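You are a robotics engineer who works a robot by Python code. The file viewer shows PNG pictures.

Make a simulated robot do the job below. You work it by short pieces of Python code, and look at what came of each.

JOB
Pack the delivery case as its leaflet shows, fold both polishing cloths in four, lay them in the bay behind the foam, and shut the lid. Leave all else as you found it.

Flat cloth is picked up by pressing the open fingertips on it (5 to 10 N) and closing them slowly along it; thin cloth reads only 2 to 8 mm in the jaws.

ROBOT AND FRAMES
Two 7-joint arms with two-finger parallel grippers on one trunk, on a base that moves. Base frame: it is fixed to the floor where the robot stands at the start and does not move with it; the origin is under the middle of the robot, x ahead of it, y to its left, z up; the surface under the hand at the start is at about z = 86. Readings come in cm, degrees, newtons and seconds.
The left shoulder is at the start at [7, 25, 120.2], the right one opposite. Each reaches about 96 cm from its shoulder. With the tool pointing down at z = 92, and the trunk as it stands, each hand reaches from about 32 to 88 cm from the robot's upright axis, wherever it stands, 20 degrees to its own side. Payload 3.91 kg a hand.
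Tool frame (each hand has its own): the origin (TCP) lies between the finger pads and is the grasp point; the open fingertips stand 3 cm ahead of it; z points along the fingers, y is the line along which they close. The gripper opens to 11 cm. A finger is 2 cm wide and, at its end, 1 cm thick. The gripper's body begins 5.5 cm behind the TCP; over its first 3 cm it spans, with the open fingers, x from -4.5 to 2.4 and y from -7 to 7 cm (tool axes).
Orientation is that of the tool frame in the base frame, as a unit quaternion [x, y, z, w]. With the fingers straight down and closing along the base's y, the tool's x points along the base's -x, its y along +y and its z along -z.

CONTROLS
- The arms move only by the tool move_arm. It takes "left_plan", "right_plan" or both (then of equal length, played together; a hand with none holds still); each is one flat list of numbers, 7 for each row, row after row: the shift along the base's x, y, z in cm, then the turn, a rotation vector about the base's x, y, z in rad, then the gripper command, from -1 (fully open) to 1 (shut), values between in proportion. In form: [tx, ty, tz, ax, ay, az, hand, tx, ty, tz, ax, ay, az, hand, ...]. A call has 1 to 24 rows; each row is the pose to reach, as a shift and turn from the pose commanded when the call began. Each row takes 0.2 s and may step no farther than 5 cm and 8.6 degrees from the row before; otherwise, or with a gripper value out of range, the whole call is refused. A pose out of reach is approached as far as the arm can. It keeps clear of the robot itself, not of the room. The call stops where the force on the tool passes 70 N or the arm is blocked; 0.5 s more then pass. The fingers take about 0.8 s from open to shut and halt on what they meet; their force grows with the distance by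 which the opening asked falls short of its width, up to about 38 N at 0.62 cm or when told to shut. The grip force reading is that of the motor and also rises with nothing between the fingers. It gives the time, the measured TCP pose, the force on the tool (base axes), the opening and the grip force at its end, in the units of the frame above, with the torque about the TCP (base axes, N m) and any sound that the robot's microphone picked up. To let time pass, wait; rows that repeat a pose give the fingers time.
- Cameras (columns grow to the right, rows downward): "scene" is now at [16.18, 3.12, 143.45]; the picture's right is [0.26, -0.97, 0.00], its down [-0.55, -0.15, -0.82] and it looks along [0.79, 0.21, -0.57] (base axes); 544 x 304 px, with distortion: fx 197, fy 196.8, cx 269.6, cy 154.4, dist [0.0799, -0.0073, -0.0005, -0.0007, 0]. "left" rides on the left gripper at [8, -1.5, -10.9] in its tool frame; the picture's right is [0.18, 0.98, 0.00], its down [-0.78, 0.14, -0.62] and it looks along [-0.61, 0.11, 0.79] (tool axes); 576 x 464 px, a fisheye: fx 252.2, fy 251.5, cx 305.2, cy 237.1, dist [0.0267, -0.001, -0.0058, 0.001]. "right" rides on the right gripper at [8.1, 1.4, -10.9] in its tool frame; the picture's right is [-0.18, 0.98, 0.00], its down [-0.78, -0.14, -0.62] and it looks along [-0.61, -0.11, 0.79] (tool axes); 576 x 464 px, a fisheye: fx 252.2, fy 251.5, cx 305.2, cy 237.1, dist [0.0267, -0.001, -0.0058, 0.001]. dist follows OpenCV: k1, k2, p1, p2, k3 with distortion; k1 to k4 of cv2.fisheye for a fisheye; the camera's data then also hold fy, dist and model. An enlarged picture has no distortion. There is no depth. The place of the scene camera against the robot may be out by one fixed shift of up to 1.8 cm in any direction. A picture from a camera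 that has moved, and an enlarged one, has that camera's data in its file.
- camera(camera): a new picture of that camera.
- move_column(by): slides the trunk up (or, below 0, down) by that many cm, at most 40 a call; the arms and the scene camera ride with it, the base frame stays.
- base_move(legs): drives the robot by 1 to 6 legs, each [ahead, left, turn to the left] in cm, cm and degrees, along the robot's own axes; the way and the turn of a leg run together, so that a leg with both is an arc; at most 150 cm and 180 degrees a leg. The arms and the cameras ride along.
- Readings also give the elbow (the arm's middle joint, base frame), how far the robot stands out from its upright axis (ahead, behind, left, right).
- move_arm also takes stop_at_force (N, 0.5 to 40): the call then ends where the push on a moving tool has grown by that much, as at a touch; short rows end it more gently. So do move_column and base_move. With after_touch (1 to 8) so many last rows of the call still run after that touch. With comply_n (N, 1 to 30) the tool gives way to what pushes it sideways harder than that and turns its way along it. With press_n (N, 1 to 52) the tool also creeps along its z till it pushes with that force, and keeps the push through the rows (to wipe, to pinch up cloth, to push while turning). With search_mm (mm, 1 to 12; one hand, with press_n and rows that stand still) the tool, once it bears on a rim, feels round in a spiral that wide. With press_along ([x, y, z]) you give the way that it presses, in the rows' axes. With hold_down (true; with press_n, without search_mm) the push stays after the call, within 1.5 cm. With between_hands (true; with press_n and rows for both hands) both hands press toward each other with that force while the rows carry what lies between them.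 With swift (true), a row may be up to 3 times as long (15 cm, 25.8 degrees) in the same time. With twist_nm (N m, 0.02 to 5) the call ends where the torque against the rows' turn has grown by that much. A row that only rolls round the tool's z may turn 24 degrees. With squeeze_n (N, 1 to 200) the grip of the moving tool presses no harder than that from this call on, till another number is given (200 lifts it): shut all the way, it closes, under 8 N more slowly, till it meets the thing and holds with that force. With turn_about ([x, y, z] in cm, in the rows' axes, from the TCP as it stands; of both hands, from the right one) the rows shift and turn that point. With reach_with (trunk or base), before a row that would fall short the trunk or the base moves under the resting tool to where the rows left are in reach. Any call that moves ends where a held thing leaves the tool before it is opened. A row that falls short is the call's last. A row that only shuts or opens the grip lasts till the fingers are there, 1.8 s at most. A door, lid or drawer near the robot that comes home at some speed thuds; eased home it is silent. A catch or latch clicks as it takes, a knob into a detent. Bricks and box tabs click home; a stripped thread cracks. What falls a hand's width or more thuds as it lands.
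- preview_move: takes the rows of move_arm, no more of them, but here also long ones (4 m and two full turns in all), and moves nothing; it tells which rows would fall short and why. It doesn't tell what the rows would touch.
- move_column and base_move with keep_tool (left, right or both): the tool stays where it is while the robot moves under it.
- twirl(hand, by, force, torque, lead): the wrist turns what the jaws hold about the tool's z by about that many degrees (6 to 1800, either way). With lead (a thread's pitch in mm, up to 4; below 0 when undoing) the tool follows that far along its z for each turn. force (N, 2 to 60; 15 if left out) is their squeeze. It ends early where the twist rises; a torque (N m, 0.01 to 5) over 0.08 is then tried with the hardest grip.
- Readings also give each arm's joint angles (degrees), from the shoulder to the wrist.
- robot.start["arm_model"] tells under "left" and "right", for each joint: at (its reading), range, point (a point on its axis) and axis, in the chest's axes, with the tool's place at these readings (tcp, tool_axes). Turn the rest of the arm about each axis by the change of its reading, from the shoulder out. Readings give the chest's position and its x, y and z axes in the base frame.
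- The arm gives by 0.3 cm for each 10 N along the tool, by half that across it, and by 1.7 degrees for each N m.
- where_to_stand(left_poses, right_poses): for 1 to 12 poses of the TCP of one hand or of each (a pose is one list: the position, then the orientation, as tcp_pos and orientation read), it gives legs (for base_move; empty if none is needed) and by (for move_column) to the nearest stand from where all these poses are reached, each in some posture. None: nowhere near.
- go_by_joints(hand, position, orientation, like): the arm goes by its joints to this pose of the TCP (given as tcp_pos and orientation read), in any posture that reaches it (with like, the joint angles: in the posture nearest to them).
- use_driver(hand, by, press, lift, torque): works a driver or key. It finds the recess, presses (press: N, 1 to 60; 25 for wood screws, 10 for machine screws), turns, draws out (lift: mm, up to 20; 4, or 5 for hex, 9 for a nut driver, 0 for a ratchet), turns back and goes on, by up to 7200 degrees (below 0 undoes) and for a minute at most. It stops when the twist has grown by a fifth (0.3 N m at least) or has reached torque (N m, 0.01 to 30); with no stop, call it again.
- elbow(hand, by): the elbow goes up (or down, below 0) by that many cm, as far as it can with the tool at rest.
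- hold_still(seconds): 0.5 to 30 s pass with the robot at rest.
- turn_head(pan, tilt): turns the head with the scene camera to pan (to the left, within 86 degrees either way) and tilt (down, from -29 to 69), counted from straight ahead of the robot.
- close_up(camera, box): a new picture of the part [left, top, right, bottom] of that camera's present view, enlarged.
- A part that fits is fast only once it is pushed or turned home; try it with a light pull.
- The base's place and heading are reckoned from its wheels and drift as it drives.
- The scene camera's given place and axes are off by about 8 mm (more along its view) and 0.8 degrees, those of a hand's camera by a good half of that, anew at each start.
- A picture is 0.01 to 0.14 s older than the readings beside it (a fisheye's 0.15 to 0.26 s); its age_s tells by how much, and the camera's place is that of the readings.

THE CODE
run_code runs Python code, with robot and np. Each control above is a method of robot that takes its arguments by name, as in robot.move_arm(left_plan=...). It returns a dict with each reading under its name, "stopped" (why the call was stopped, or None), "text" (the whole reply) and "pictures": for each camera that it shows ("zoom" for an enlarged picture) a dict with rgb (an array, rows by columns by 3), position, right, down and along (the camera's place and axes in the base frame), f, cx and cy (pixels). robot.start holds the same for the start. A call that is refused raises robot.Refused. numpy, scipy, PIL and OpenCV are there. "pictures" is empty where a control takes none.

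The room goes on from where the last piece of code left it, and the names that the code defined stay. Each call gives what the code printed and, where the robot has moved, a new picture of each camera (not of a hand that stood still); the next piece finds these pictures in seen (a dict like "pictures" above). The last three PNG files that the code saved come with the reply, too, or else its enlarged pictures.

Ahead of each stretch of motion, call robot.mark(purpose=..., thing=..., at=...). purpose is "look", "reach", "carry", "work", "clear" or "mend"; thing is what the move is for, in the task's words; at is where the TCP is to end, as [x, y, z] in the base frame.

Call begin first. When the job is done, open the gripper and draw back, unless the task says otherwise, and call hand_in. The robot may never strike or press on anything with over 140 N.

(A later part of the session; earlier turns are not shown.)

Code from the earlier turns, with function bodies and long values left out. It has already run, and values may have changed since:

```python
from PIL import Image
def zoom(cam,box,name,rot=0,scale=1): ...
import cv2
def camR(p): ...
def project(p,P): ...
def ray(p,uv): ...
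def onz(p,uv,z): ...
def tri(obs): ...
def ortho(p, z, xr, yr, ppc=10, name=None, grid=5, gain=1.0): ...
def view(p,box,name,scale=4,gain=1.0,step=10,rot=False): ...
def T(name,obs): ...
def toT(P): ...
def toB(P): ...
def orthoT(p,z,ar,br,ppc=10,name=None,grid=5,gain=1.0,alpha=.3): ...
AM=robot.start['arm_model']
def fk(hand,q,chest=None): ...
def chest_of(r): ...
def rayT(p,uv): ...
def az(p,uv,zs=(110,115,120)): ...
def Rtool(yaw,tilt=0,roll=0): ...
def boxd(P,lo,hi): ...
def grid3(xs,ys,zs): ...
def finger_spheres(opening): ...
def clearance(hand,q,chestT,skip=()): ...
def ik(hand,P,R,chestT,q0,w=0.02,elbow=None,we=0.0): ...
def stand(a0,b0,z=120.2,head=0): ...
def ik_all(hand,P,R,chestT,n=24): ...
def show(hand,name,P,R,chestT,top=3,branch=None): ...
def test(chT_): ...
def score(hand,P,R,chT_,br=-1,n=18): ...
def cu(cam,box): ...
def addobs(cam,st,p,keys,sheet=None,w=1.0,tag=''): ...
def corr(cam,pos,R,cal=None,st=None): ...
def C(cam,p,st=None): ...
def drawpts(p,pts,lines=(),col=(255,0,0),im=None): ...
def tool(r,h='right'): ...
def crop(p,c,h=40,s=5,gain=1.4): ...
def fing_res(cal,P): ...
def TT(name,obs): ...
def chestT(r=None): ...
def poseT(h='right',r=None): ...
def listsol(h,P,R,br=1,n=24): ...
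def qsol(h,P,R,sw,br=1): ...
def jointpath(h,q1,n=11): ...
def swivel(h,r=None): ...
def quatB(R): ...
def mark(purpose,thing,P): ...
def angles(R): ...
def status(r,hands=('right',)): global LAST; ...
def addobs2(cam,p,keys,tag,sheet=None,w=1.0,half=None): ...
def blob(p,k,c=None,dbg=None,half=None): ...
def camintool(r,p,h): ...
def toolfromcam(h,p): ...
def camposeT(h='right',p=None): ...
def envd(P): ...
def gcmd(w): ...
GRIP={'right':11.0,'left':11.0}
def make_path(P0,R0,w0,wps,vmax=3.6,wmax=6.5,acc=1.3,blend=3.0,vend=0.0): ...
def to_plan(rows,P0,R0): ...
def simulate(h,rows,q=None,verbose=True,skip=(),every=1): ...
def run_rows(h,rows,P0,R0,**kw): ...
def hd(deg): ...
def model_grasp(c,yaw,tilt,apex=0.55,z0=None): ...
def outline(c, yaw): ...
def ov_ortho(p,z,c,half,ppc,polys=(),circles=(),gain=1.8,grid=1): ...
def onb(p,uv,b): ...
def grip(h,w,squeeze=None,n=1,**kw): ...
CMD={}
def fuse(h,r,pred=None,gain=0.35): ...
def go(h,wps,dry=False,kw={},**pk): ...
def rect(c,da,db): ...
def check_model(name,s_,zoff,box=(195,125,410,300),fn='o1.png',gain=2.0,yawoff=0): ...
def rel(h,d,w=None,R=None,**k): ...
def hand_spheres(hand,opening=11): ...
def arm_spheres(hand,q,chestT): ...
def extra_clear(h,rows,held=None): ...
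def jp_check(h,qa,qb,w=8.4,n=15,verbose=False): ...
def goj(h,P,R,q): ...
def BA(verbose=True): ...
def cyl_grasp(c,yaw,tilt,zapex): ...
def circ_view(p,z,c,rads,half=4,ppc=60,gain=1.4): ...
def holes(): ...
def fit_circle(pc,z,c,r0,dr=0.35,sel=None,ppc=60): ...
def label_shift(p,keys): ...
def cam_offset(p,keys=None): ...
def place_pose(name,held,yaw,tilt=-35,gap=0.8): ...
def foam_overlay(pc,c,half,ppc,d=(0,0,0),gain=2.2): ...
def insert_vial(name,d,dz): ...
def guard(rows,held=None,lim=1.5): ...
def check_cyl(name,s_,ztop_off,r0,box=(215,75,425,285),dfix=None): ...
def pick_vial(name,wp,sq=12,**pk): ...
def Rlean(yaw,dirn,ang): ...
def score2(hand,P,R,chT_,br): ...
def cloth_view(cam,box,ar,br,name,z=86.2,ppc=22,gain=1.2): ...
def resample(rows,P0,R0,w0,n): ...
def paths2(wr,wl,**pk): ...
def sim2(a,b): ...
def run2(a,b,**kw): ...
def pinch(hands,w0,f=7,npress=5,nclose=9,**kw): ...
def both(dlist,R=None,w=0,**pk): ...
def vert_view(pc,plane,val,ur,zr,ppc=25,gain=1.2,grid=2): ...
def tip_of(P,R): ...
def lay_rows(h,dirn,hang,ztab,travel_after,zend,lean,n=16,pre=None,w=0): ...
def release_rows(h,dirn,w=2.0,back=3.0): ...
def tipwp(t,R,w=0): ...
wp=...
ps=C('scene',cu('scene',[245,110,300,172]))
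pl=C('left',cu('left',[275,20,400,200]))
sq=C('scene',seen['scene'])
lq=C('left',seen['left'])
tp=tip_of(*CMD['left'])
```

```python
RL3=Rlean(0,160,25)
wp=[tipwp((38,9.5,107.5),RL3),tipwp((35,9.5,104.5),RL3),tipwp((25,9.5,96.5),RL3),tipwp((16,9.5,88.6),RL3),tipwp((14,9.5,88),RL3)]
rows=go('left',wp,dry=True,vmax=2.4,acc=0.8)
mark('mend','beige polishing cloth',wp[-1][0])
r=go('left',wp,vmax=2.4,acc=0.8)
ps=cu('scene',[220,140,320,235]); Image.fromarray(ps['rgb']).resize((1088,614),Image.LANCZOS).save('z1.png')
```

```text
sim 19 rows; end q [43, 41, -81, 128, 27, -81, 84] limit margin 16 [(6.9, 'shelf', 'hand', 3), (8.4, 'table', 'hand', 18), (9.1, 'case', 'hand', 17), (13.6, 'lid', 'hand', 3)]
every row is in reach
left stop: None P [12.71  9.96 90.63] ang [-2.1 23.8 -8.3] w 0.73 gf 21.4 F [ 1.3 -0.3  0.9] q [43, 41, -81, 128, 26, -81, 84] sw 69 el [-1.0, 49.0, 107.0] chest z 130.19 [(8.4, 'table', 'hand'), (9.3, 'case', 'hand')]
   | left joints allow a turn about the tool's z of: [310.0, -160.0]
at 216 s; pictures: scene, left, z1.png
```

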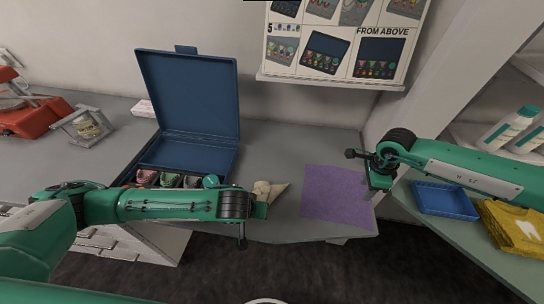

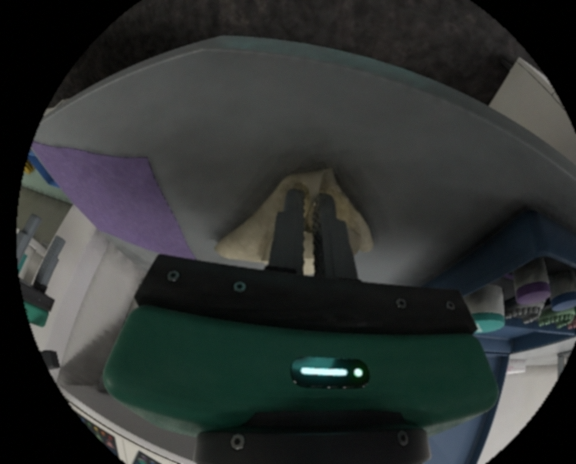

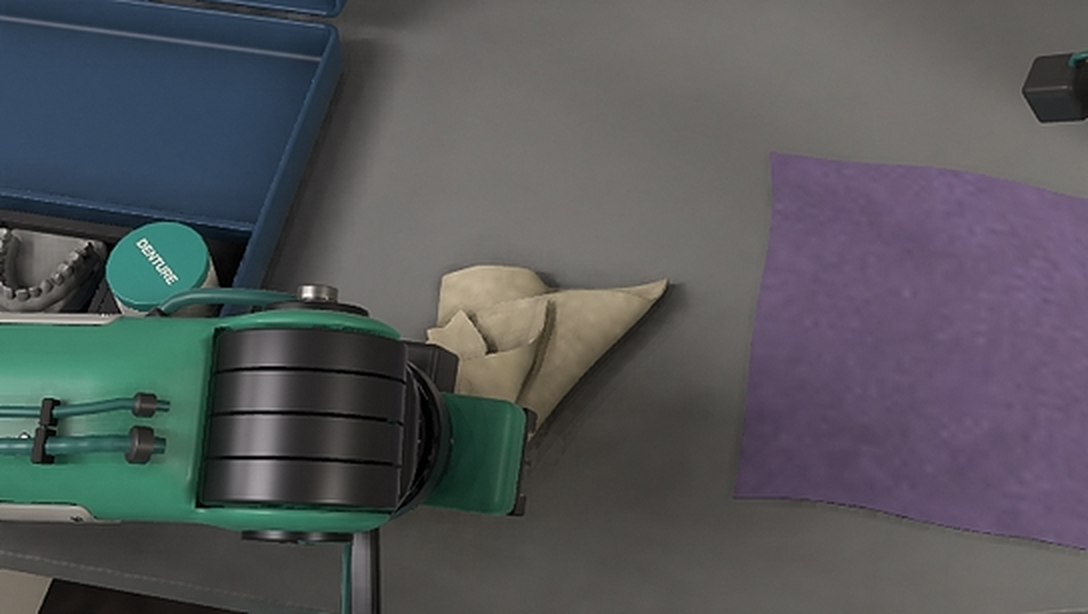

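```python
P,R=CMD['left']
mark('clear','beige polishing cloth',(30,19,101))
rows=[(P,R,2.0),(P,R,3.2),(P,R,3.2)]+make_path(P,R,3.2,[(P+[-1.5,0.5,4],None,3.2),((20,16,100),Rtool(0,0),3.2),((30,20,101),Rtool(-20,0),3.2)],vmax=3)
simulate('left',rows)
r=run_rows('left',rows,P,R); status(r,('left',)); fuse('left',r,rows[-1][:2])
ps=C('scene',cu('scene',[235,160,305,225])); pl=C('left',cu('left',[90,20,330,260]))
Image.fromarray(np.clip(ps['rgb']*1.15,0,255).astype(np.uint8)).resize((1088,614),Image.LANCZOS).save('z1.png')
Image.fromarray(np.hstack([orthoT(p_,86.6,(9,35),(-4,20),28,None,grid=2,gain=1.3,alpha=.12) for p_ in (ps,pl)])).save('o1.png')
```

```text
sim 15 rows; end q [65, 40, -70, 97, 71, -95, 33] limit margin 12 [(8.3, 'table', 'hand', 0), (9.0, 'case', 'hand', 0), (10.4, 'shelf', 'hand', 14), (10.5, 'lid', 'hand', 14)]
left stop: None P [ 30.07  19.98 101.01] ang [-20.1  -0.1  -0.1] w 3.23 gf 0.1 F [ 0.1  0.3 -0.5] q [65, 40, -71, 98, 72, -95, 34] sw 74 el [6.0, 49.0, 118.0] chest z 130.11 [(10.5, 'shelf', 'hand'), (10.7, 'lid', 'hand')]
   | left joints allow a turn about the tool's z of: [200.0, -150.0]
at 226 s; pictures: scene, left, z1.png, o1.png
```

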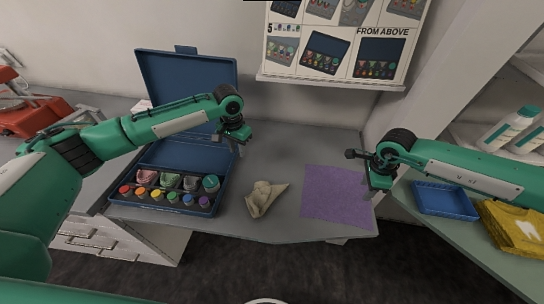

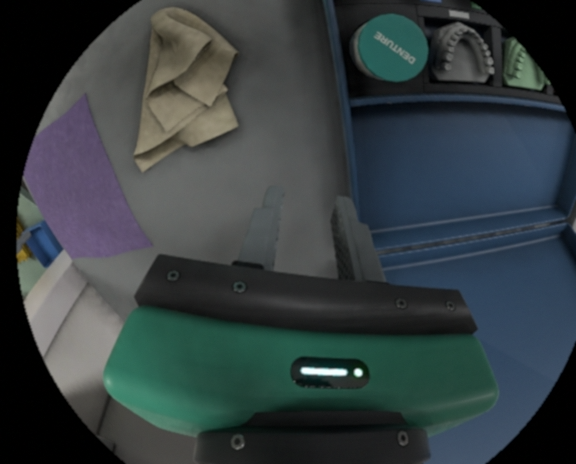

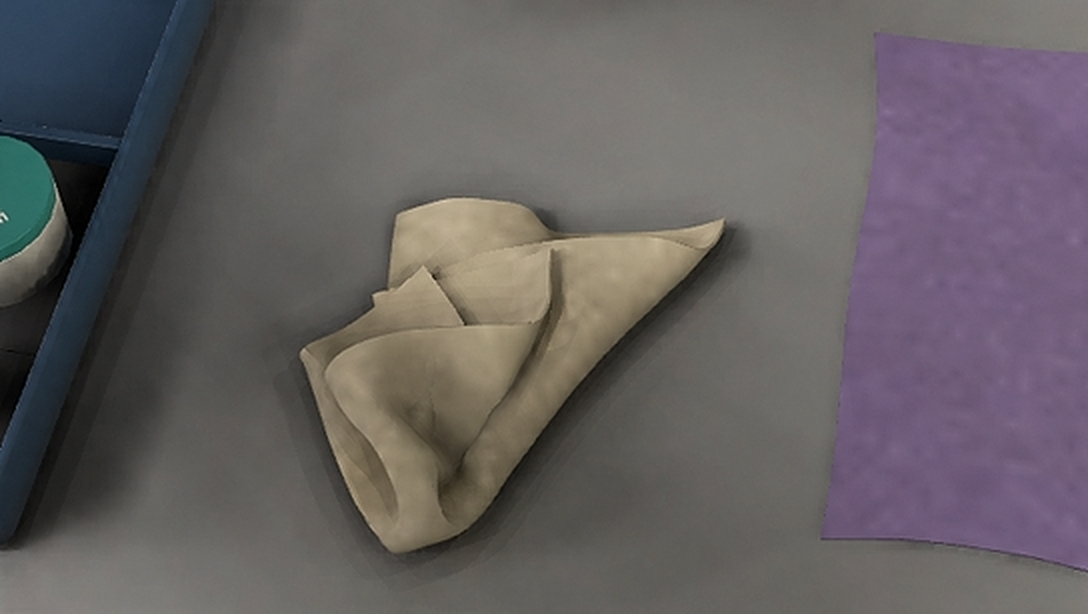

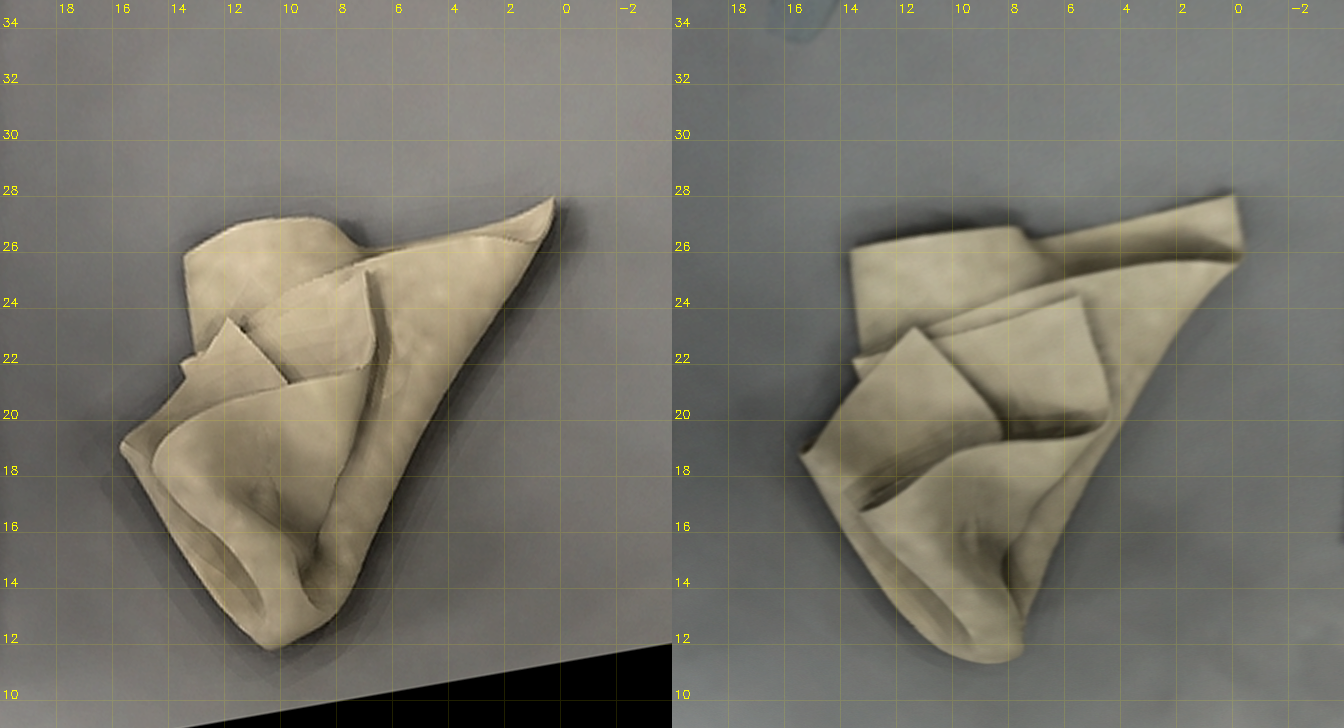

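```python
def pix_from_ortho(pc,a,b,z): return project(pc,toB(np.array([a,b,z],float)))
def tri_ortho(name,p1,ab1,p2,ab2,z=86.6): return TT(name,[(p1,pix_from_ortho(p1,*ab1,z)),(p2,pix_from_ortho(p2,*ab2,z))])
o=lambda x,y,x0=0:(35-(y+.5)/28,20-(x-x0+.5)/28)
K2=tri_ortho('K2',ps,o(366,270),pl,o(1079,294,672))
tri_ortho('K2 side fold',ps,o(368,365),pl,o(1109,424,672))
K1=tri_ortho('K1',ps,o(231,318),pl,o(917,327,672))
K3=tri_ortho('K3',ps,o(554,197),pl,o(1234,194,672))
tri_ortho('K3 fold',ps,o(541,241),pl,o(1242,260,672))
tri_ortho('left fold',ps,o(181,364),pl,o(854,360,672))
tri_ortho('lobe edge above K2',ps,o(366,258),pl,o(1085,277,672))
p1=cu('left',[120,60,230,185]); p2=cu('scene',[255,176,296,202])
Image.fromarray(np.hstack([np.clip(p1['rgb']*1.4,0,255).astype(np.uint8)[::-1,::-1],cv2.resize(np.clip(p2['rgb']*1.2,0,255).astype(np.uint8),(1020,576),interpolation=cv2.INTER_CUBIC)])).save('z1.png')
```

```text
K2 [24.24  6.68 88.47] [0.08 0.08]
K2 side fold [20.12  6.51 89.79] [0.02 0.02]
K1 [23.23 11.57 87.34] [0.06 0.06]
K3 [27.92  0.16 86.8 ] [0.1 0.1]
K3 fold [25.54  0.67 87.85] [0.02 0.02]
left fold [22.09 13.5  86.5 ] [0.06 0.06]
lobe edge above K2 [24.71  6.62 88.56] [0.19 0.19]
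at 226 s; pictures: z1.png
```

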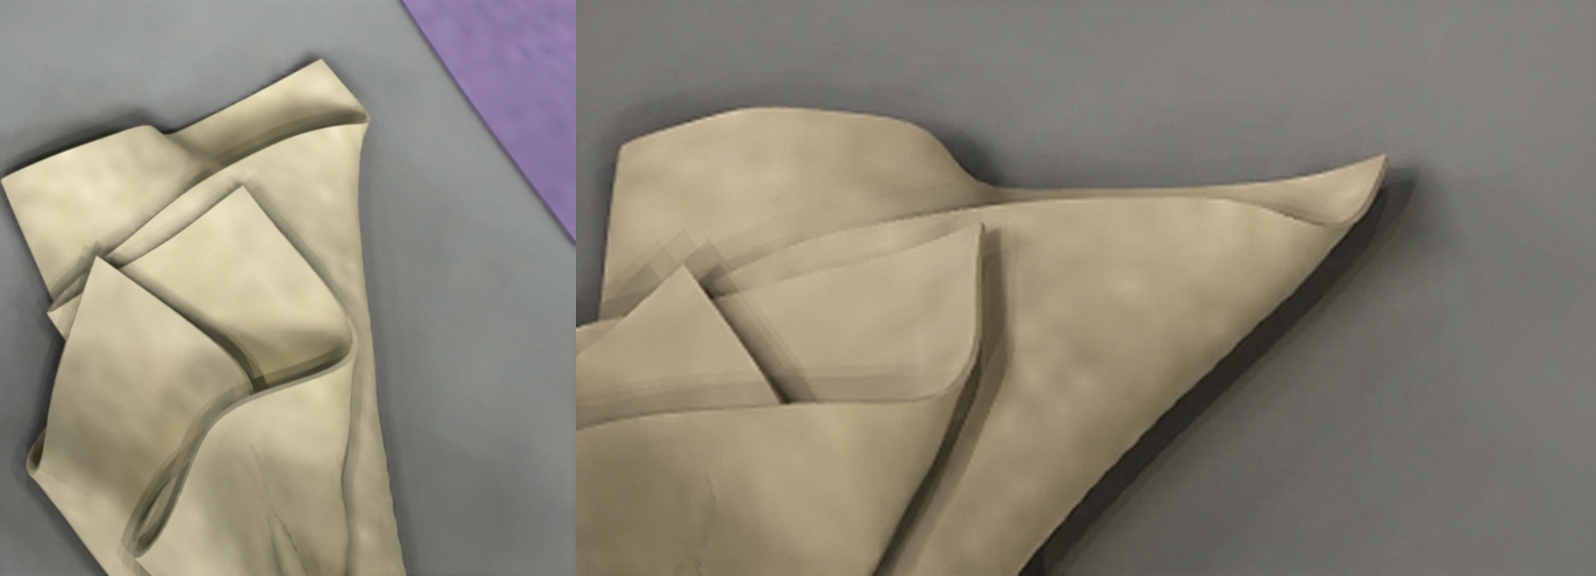

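```python
ps={c:robot.camera(camera=c)['pictures'][c] for c in ('scene','left','right')}
Image.fromarray(ps['scene']['rgb']).resize((1088,608),Image.LANCZOS).save('s.png')
Image.fromarray(np.hstack([ps['left']['rgb'],ps['right']['rgb']])).save('lr.png')
pl=C('left',ps['left'])
orthoT(pl,87.5,(8,34),(-4,22),ppc=30,name='o.png',grid=2,gain=1.1)
print(CMD)
```

```text
{'right': (array([ 25.01388117, -24.99689681,  95.92583738]), array([[ 1.73443959e-02,  9.99849571e-01, -8.02344051e-05],
       [ 9.99849239e-01, -1.73444558e-02, -8.18496082e-04],
       [-8.19764579e-04, -6.60259888e-05, -9.99999662e-01]])), 'left': (array([ 30.03319395,  20.00494432, 101.01114961]), array([[-9.39574524e-01,  3.42344216e-01, -3.89165281e-04],
       [ 3.42344434e-01,  9.39574050e-01, -9.44873087e-04],
       [ 4.21777633e-05, -1.02100725e-03, -9.99999478e-01]]))}
at 226 s; pictures: s.png, lr.png, o.png
```

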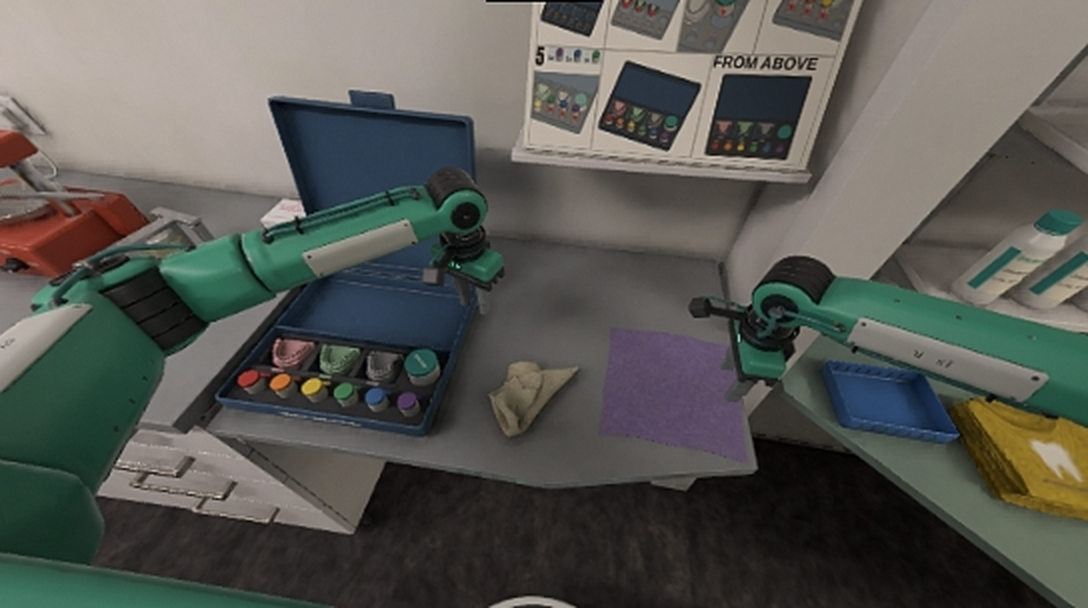

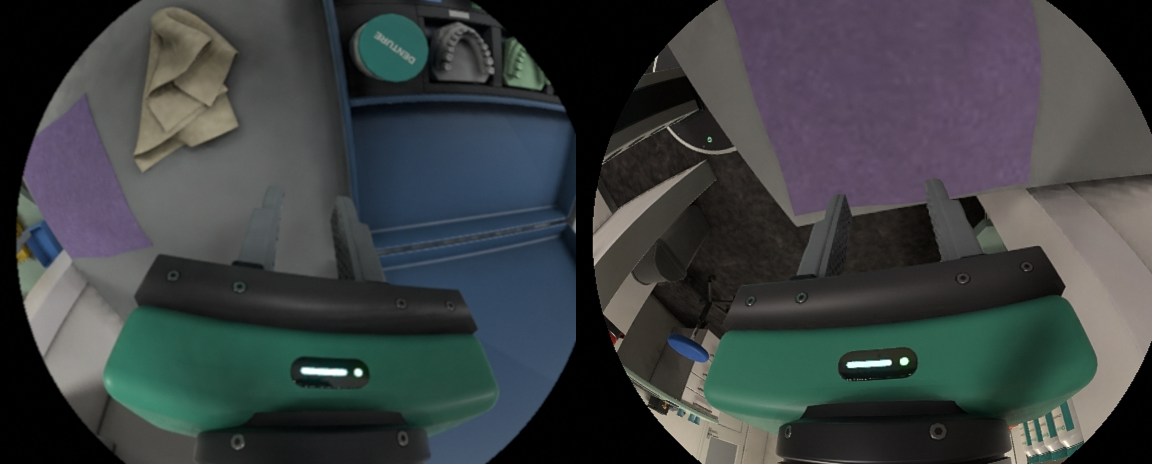

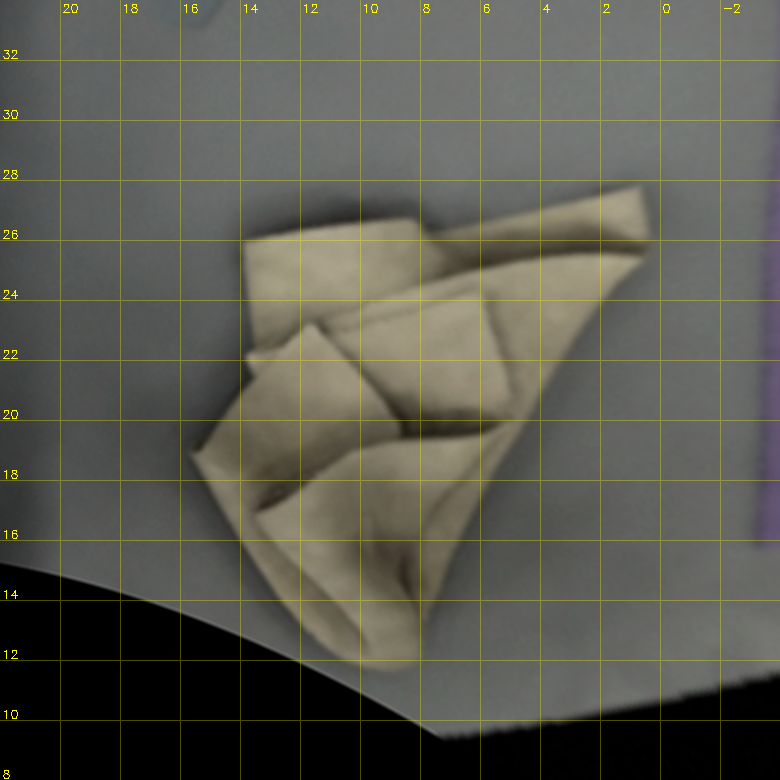

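```python
pr=C('right',ps['right']); psn=C('scene',ps['scene'])
ims=[orthoT(p,86.25,(10,44),(-33,1),ppc=16,grid=2,gain=1.2) for p in (pl,pr,psn)]
Image.fromarray(np.hstack(ims)).save('o.png')
def purple_quad(p,z=86.25,ar=(10,44),br=(-33,1),ppc=20):
    im=orthoT(p,z,ar,br,ppc=ppc,grid=0).astype(float)
    s=(im[...,2]+im[...,0])/2-im[...,1]
    m=(cv2.GaussianBlur(s,(0,0),2)>np.percentile(s,80)*0.5).astype(np.uint8)
    cs,_=cv2.findContours(m,cv2.RETR_EXTERNAL,cv2.CHAIN_APPROX_NONE); c=max(cs,key=cv2.contourArea)[:,0]
    return np.stack([ar[1]-(c[:,1]+.5)/ppc,br[1]-(c[:,0]+.5)/ppc],1)
for n,p in (('L',pl),('R',pr),('S',psn)):
    c=purple_quad(p)
    out=[]
    for a in (17,22,27,32,37):
        s=c[abs(c[:,0]-a)<0.1]; out.append((a,round(s[:,1].min(),2),round(s[:,1].max(),2)) if len(s) else None)
    print(n,out); out=[]
    for b in (-26,-21,-16,-11,-7):
        s=c[abs(c[:,1]-b)<0.1]; out.append((b,round(s[:,0].min(),2),round(s[:,0].max(),2)) if len(s) else None)
    print(n,out)
print(AM['right']['range'],AM['left']['range'])
```

```text
L [(17, np.float64(-22.92), np.float64(-4.68)), (22, np.float64(-28.52), np.float64(-4.82)), (27, np.float64(-28.88), np.float64(-4.97)), (32, np.float64(-29.58), np.float64(-5.48)), (37, np.float64(-28.88), np.float64(-5.38))]
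L [(-26, np.float64(18.27), np.float64(38.83)), (-21, np.float64(16.27), np.float64(39.42)), (-16, np.float64(15.82), np.float64(39.83)), (-11, np.float64(16.02), np.float64(39.38)), (-7, np.float64(15.82), np.float64(39.22))]
R [(17, np.float64(-28.48), np.float64(-7.52)), (22, np.float64(-28.88), np.float64(-9.98)), (27, np.float64(-29.48), np.float64(-11.52)), (32, np.float64(-29.48), np.float64(-12.28)), (37, np.float64(-29.18), np.float64(-12.28))]
R [(-26, np.float64(15.27), np.float64(38.78)), (-21, np.float64(15.68), np.float64(39.42)), (-16, np.float64(15.68), np.float64(39.72)), (-11, np.float64(15.92), np.float64(25.18)), (-7, np.float64(15.68), np.float64(16.23))]
S [(17, np.float64(-28.32), np.float64(-4.72)), (22, np.float64(-28.72), np.float64(-4.88)), (27, np.float64(-26.68), np.float64(-5.08)), (32, np.float64(-29.28), np.float64(-5.42)), (37, np.float64(-28.28), np.float64(-5.42))]
S [(-26, np.float64(15.08), np.float64(38.83)), (-21, np.float64(15.62), np.float64(39.42)), (-16, np.float64(15.52), np.float64(39.92)), (-11, np.float64(15.88), np.float64(39.38)), (-7, np.float64(15.62), np.float64(39.22))]
[[-66.0, 170.0], [-23.0, 147.0], [-147.0, 147.0], [2.0, 144.0], [-164.0, 164.0], [-115.0, 115.0], [-172.0, 172.0]] [[-66.0, 170.0], [-23.0, 147.0], [-147.0, 147.0], [2.0, 144.0], [-164.0, 164.0], [-115.0, 115.0], [-172.0, 172.0]]
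at 226 s; pictures: o.png
```

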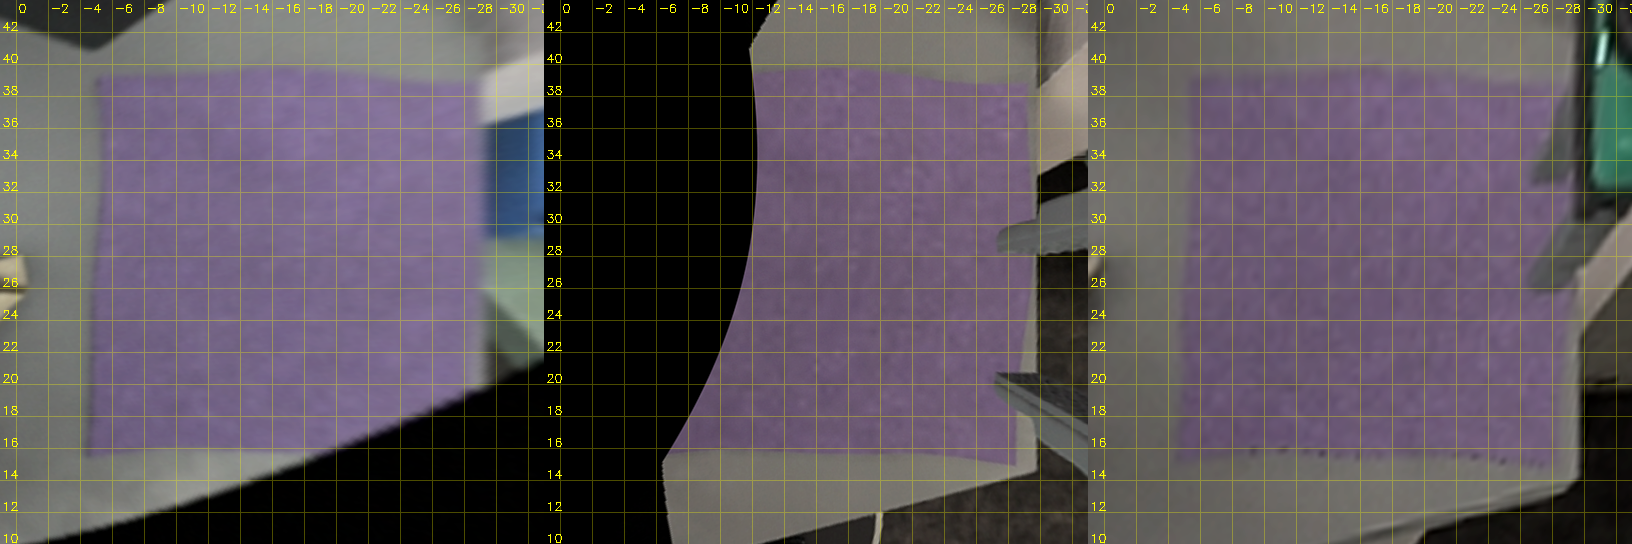

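```python
Rp=Rtool(-91.5,0)
PR=np.array([27.0,-26.8,89.7]); PL=np.array([27.5,-7.4,89.7])
a,b=paths2([(PR+[0,0,3.5],Rp,5.0),(PR,Rp,5.0)],[(PL+[0.3,2.0,7.5],Rp,5.0),(PL+[0,0,3],Rp,5.0),(PL,Rp,5.0)])
sim2(a,b); print(len(a)); print([np.round(x[0],1).tolist() for x in b])
```

```text
sim 17 rows; end q [68, 47, -92, 96, -107, 74, -36] limit margin 35 [(4.3, 'side', 'hand', 9), (9.2, 'table', 'hand', 16), (13.8, 'shelf', 'hand', 6), (31.7, 'self', 'fore', 0)]
sim 17 rows; end q [65, 6, -87, 76, 65, -84, -21] limit margin 20 [(9.2, 'table', 'hand', 16), (9.9, 'shelf', 'hand', 2), (10.5, 'lid', 'hand', 0), (16.0, 'case', 'hand', 2)]
  hands apart (4.3, 14) elbows [  4. -54. 119.] [ 13.  27. 113.]
   every row is in reach
17
[[30.0, 19.5, 100.9], [29.9, 18.1, 100.7], [29.7, 16.0, 100.4], [29.5, 13.8, 100.1], [29.3, 11.6, 99.8], [29.1, 9.4, 99.4], [28.9, 7.2, 99.1], [28.7, 5.1, 98.8], [28.5, 2.9, 98.4], [28.3, 0.7, 98.1], [28.1, -1.5, 97.8], [28.0, -3.7, 97.5], [27.8, -5.6, 96.3], [27.6, -6.9, 93.7], [27.5, -7.4, 91.6], [27.5, -7.4, 90.2], [27.5, -7.4, 89.7]]
at 226 s; pictures: scene
```

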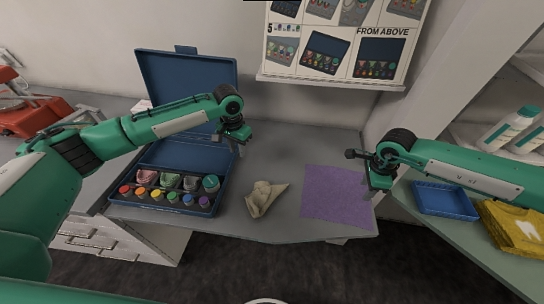

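```python
mark('reach','purple polishing cloth',PR)
r=run2(a,b)
```

```text
right stop: None P [ 26.93 -26.75  89.64] ang [-91.5   0.2   0. ] w 4.97 gf 0.0 F [ 0.1 -0.6  0.1] q [68, 47, -92, 97, -108, 74, -36] sw 92 el [3.0, -54.0, 120.0] chest z 130.14 [(4.6, 'side', 'hand'), (9.2, 'table', 'hand')]
left stop: None P [27.51 -7.53 89.56] ang [-91.8  -0.1  -0.1] w 5.03 gf 0.1 F [-0.1 -0.1  0.3] q [65, 6, -86, 76, 65, -84, -21] sw 74 el [13.0, 27.0, 113.0] chest z 130.14 [(9.2, 'table', 'hand'), (14.7, 'shelf', 'hand')]
   | left joints allow a turn about the tool's z of: [150.0, -220.0]
   | right joints allow a turn about the tool's z of: [210.0, -130.0]
at 230 s; pictures: scene, right, left
```

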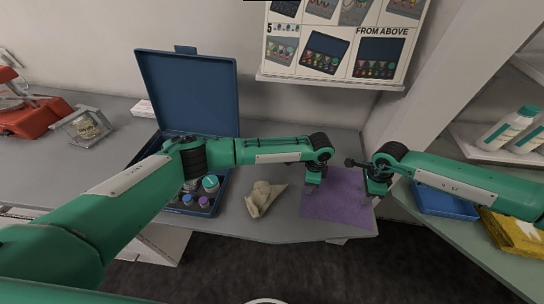

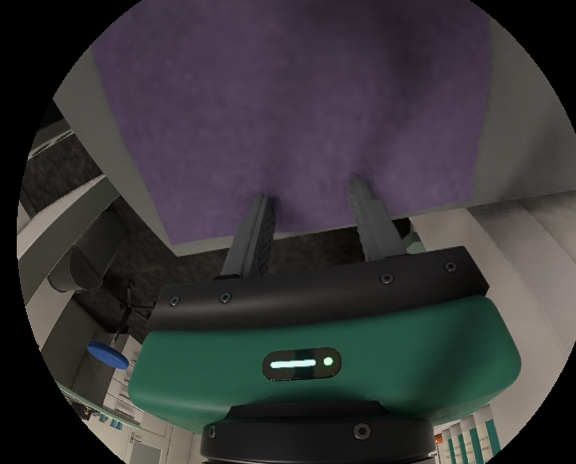

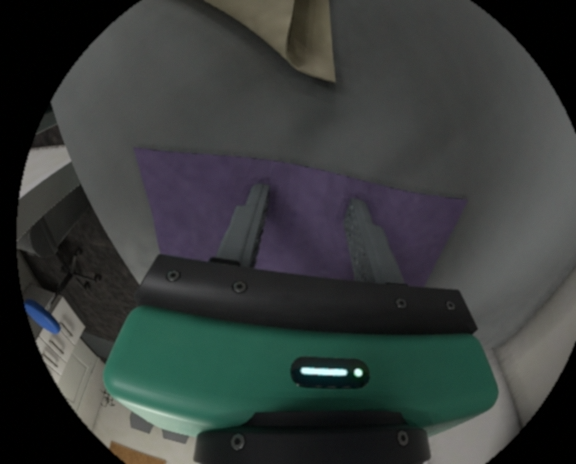

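```python
pl=C('left',seen['left']); pr=C('right',seen['right'])
ims=[orthoT(p,86.25,(10,44),(-33,1),ppc=16,grid=2,gain=1.3) for p in (pl,pr)]
Image.fromarray(np.hstack(ims)).save('o.png')
mark('work','purple polishing cloth',PR-[0,0,0.5])
r=pinch(('right','left'),5.0)
```

```text
right stop: stopped in row 13 (right hand): the held thing left the tool; the commanded pose is now the measured one P [ 27.07 -26.85  89.25] ang [-91.4  -0.1   0.1] w 0.65 gf 0.0 F [0.5 0.2 0.5] q [68, 47, -92, 96, -108, 74, -36] sw 92 el [3.0, -54.0, 119.0] chest z 130.12 [(4.6, 'side', 'hand'), (8.7, 'table', 'hand')]
left stop: stopped in row 13 (right hand): the held thing left the tool; the commanded pose is now the measured one P [27.52 -7.53 89.28] ang [-91.7   0.1   0.2] w 0.61 gf 0.0 F [ 0.8 -0.3  0.1] q [64, 6, -86, 76, 65, -84, -21] sw 74 el [13.0, 27.0, 113.0] chest z 130.12 [(8.9, 'table', 'hand'), (15.0, 'shelf', 'hand')]
   | left joints allow a turn about the tool's z of: [150.0, -220.0]
   | right joints allow a turn about the tool's z of: [210.0, -130.0]
   | stopped in row 13 (right hand): the held thing left the tool; the commanded pose is now the measured one
at 235 s; pictures: scene, right, left, o.png
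```

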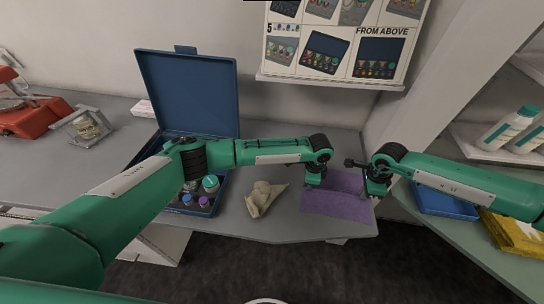

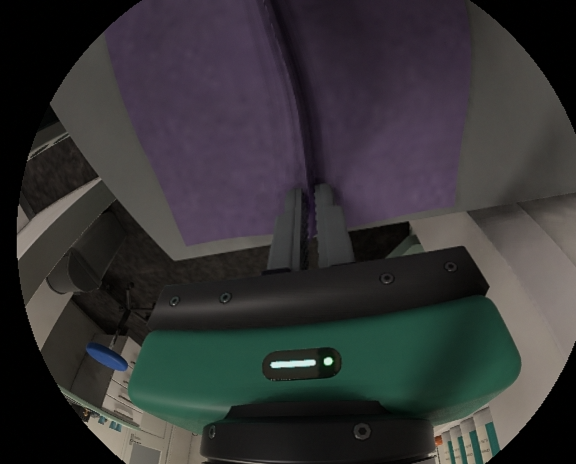

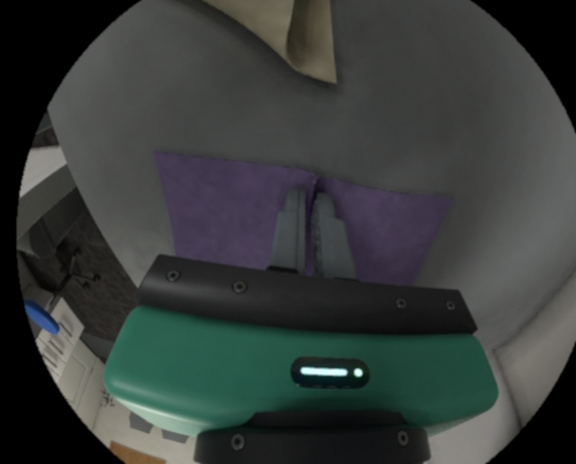

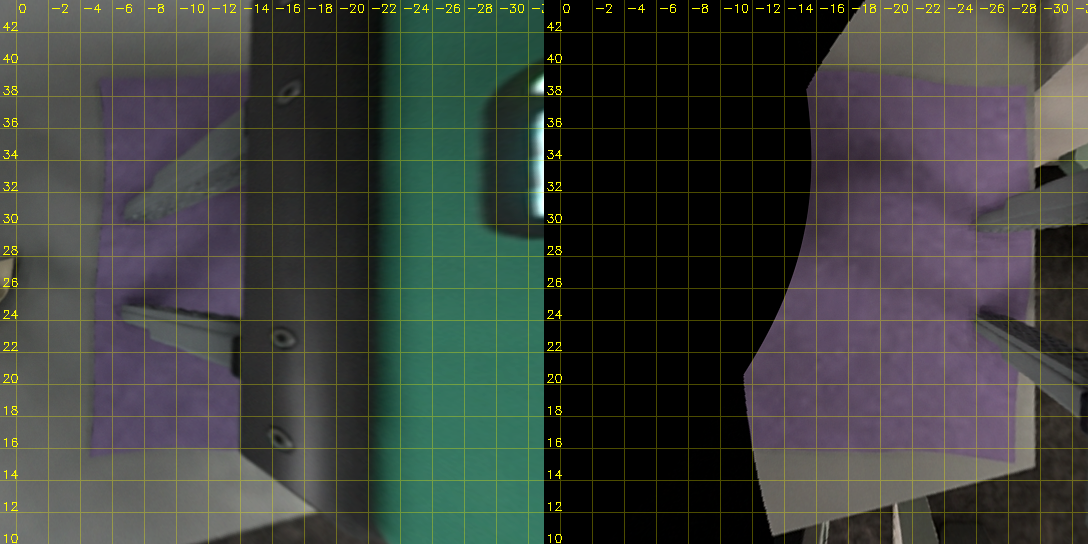

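```python
plan=[0,0,0,0,0,0,1.0]
r=robot.move_arm(right_plan=plan,left_plan=plan); status(r,('right','left'))
GRIP['right']=GRIP['left']=0
for h in ('right','left'): fuse(h,r)
pl=C('left',r['pictures']['left']) if 'left' in r['pictures'] else None
p1=cu('right',[230,110,390,270]); p2=cu('left',[230,110,390,270])
Image.fromarray(np.hstack([np.clip(p1['rgb']*1.4,0,255).astype(np.uint8),np.clip(p2['rgb']*1.4,0,255).astype(np.uint8)])).save('z.png')
```

```text
right stop: None P [ 27.05 -26.86  89.23] ang [-91.4  -0.1   0.1] w 0.23 gf 34.0 F [-0.  -0.2  2. ] q [68, 47, -92, 96, -108, 74, -36] sw 92 el [3.0, -54.0, 119.0] chest z 130.14 [(4.6, 'side', 'hand'), (8.8, 'table', 'hand')]
left stop: None P [27.51 -7.53 89.25] ang [-91.7   0.1   0.1] w 0.23 gf 38.1 F [ 0.5 -0.6  2.1] q [64, 6, -86, 76, 65, -84, -21] sw 74 el [13.0, 27.0, 113.0] chest z 130.14 [(8.7, 'table', 'hand'), (15.1, 'shelf', 'hand')]
   | left joints allow a turn about the tool's z of: [150.0, -220.0]
   | right joints allow a turn about the tool's z of: [210.0, -130.0]
at 236 s; pictures: scene, right, left, z.png
```

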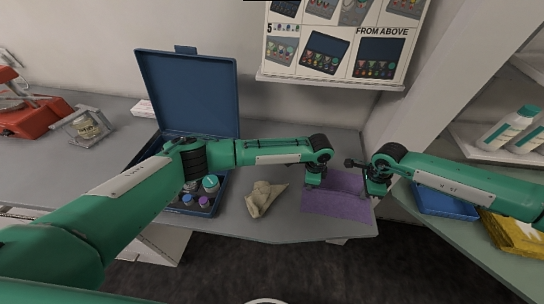

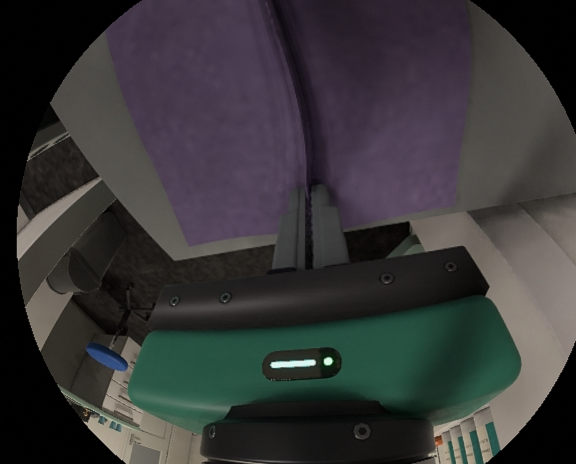

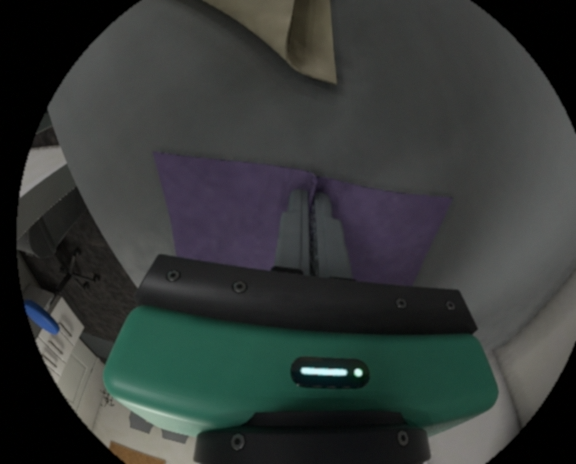

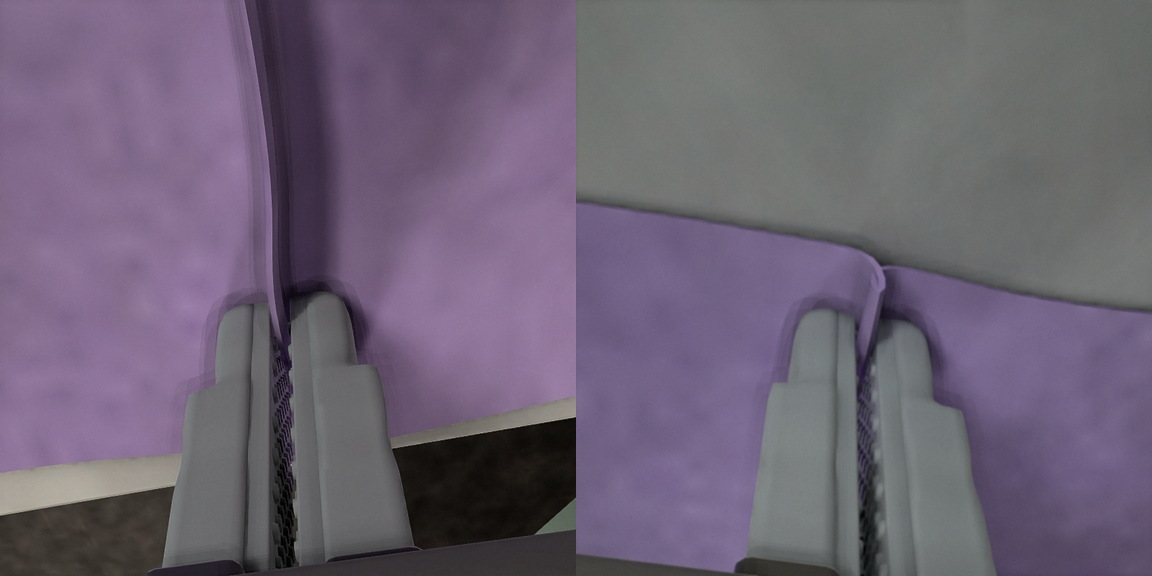

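```python
a,b=both([(1.0,0.3,5.0),(5.0,1.7,12.6)],vmax=2.2,acc=0.9)
sim2(a,b)
mark('work','purple polishing cloth',a[-1][0])
r=run2(a,b)
```

```text
sim 9 rows; end q [78, 43, -87, 93, -99, 85, -39] limit margin 30 [(0.6, 'side', 'hand', 6), (7.5, 'shelf', 'hand', 8), (9.3, 'table', 'hand', 0), (27.1, 'wall', 'hand', 8)]
sim 9 rows; end q [74, 7, -80, 74, 73, -93, -26] limit margin 22 [(7.0, 'shelf', 'hand', 8), (9.3, 'table', 'hand', 0), (16.2, 'case', 'fore', 0), (18.7, 'side', 'hand', 0)]
  hands apart (4.3, 0) elbows [  7. -52. 124.] [ 15.  27. 120.]
   every row is in reach
right stop: None P [ 32.01 -25.09 101.78] ang [-91.4  -0.1   0.1] w 0.23 gf 34.1 F [0. 0. 0.] q [78, 44, -86, 94, -99, 86, -38] sw 87 el [6.0, -52.0, 124.0] chest z 130.13 [(0.6, 'side', 'hand'), (7.9, 'shelf', 'hand')]
left stop: None P [ 32.4   -5.88 101.8 ] ang [-91.7   0.1   0.1] w 0.23 gf 37.9 F [-0.3  0.1  0.4] q [74, 7, -80, 75, 72, -93, -25] sw 74 el [15.0, 27.0, 120.0] chest z 130.13 [(7.4, 'shelf', 'hand'), (19.6, 'side', 'hand')]
   | left joints allow a turn about the tool's z of: [140.0, -210.0]
   | right joints allow a turn about the tool's z of: [210.0, -130.0]
at 239 s; pictures: scene, right, left
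```

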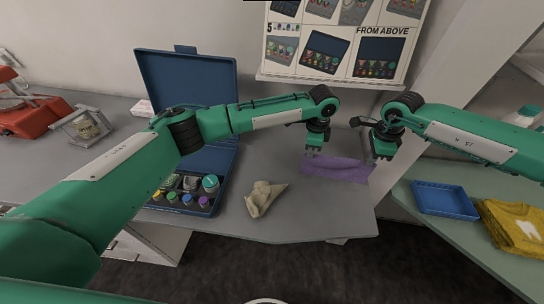

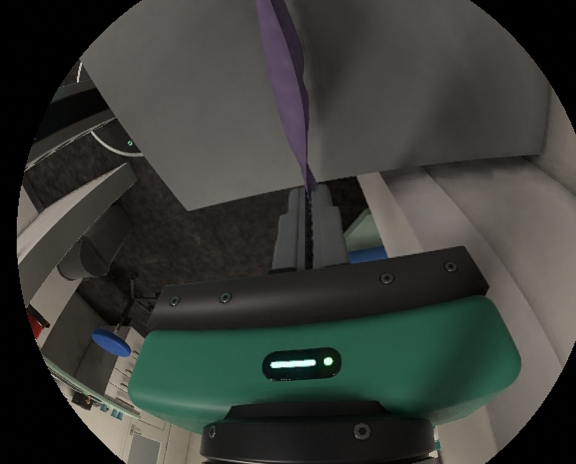

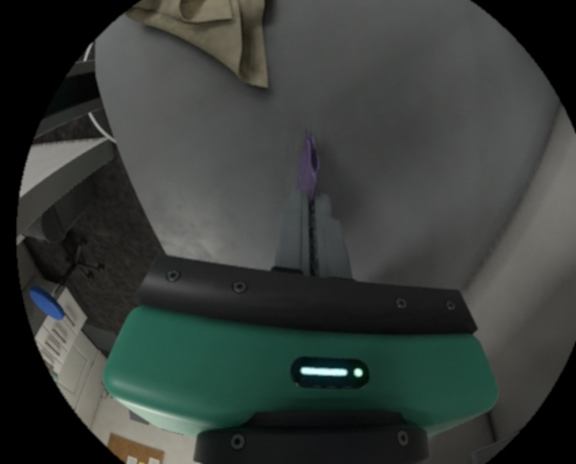

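```python
pz=cu('scene',[280,120,400,210]); pzc=C('scene',pz)
v=vert_view(pzc,'a',32.2,(-32,2),(84,104),ppc=28,gain=1.3)
Image.fromarray(v).save('v.png')
pzl=cu('left',[250,100,380,230]); Image.fromarray(np.clip(pzl['rgb']*1.4,0,255).astype(np.uint8)).save('z.png')
a=lay_rows('right',178.5,10.3,86,11.3,87.3,35); b=lay_rows('left',178.5,10.3,86,11.3,87.3,35)
sim2(a,b); print([np.round(tip_of(x[0],x[1]),1).tolist() for x in a])
```

```text
row 15 ik err 0.32 [  73.   54. -118.  127. -163.   67.   11.]
sim 16 rows; end q [73, 54, -118, 127, -163, 67, 11] limit margin 1 [(0.8, 'side', 'hand', 0), (5.5, 'table', 'hand', 14), (8.3, 'shelf', 'hand', 0), (20.7, 'self', 'hand', 15)]
sim 16 rows; end q [61, 13, -101, 109, 22, -90, 11] limit margin 23 [(5.3, 'table', 'hand', 15), (7.8, 'shelf', 'hand', 0), (13.1, 'case', 'fore', 15), (19.9, 'side', 'hand', 0)]
  hands apart (4.2, 15) elbows [  1. -57. 122.] [ 11.  31. 111.]
   every row is in reach
[[31.7, -25.1, 98.4], [31.1, -25.1, 97.8], [30.3, -25.0, 97.0], [29.5, -25.0, 96.2], [28.5, -25.0, 95.6], [27.4, -25.0, 95.0], [26.3, -24.9, 94.1], [25.2, -24.9, 93.1], [24.1, -24.9, 92.0], [23.0, -24.8, 91.0], [21.9, -24.8, 90.0], [20.9, -24.8, 89.1], [20.0, -24.8, 88.3], [19.3, -24.7, 87.6], [18.7, -24.7, 87.4], [18.3, -24.7, 87.3]]
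at 239 s; pictures: scene, v.png, z.png
```

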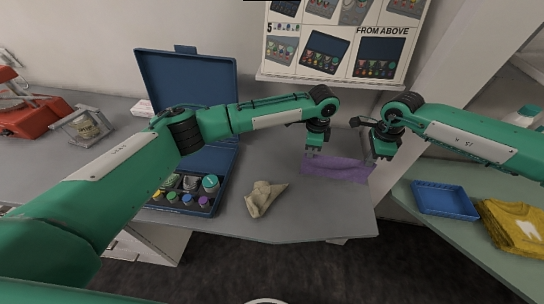

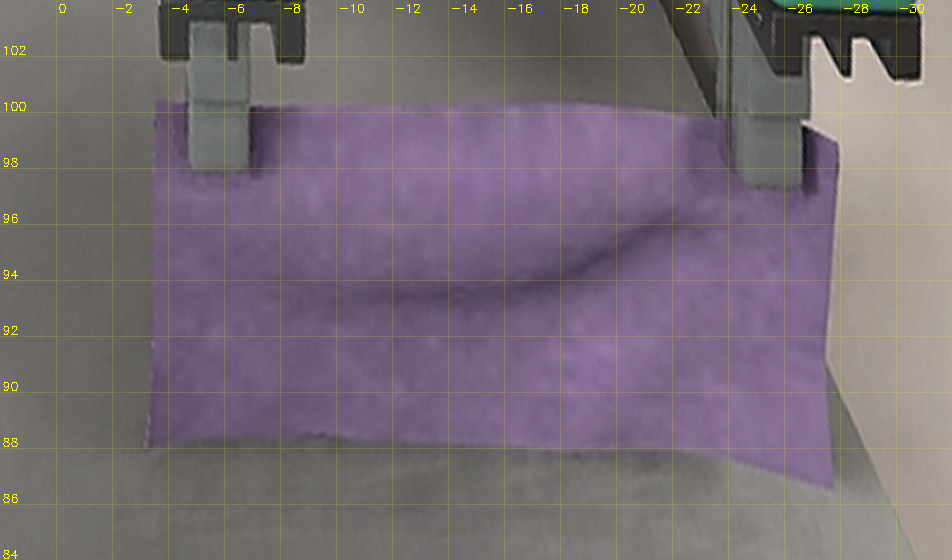

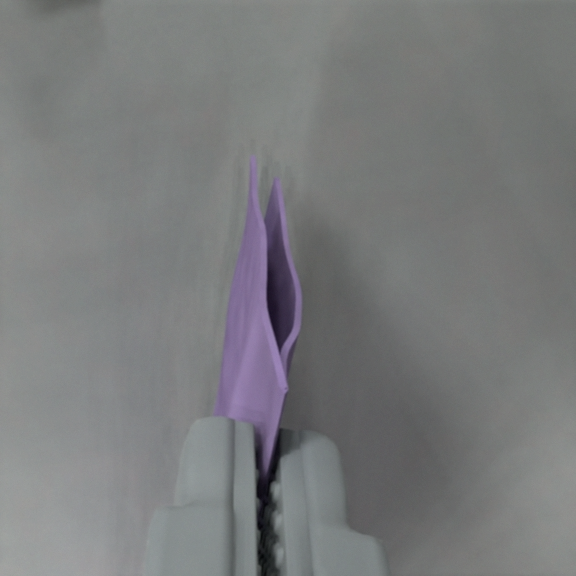

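```python
a=lay_rows('right',178.5,10.6,86,11.5,87.2,29); b=lay_rows('left',178.5,10.6,86,11.5,87.2,29)
qr=simulate('right',a); ql=simulate('left',b)
assert qr[4]>-160
mark('work','purple polishing cloth',a[-1][0])
r=run2(a,b)
```

```text
sim 16 rows; end q [57, 57, -95, 126, -155, 70, -5] limit margin 9 [(0.8, 'side', 'hand', 0), (6.2, 'table', 'hand', 15), (8.2, 'shelf', 'hand', 0), (21.7, 'self', 'fore', 15)]
sim 16 rows; end q [61, 13, -99, 107, 30, -88, 8] limit margin 23 [(6.2, 'table', 'hand', 15), (7.8, 'shelf', 'hand', 0), (13.6, 'case', 'fore', 15), (19.9, 'side', 'hand', 0)]
right stop: None P [ 17.08 -24.61  89.77] ang [-91.4  -0.3  29.2] w 0.23 gf 34.4 F [-0.7  0.6  0.8] q [57, 57, -96, 126, -155, 70, -4] sw 92 el [-3.0, -58.0, 117.0] chest z 130.16 [(6.2, 'table', 'hand'), (18.4, 'side', 'hand')]
left stop: None P [17.23 -5.41 89.82] ang [-91.6   0.4  29.1] w 0.23 gf 37.6 F [ 0.6 -0.7  0.4] q [62, 13, -99, 108, 30, -88, 8] sw 77 el [11.0, 32.0, 111.0] chest z 130.16 [(6.3, 'table', 'hand'), (13.8, 'case', 'fore')]
   | left joints allow a turn about the tool's z of: [220.0, -220.0]
   | right joints allow a turn about the tool's z of: [210.0, -200.0]
at 243 s; pictures: scene, right, left
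```

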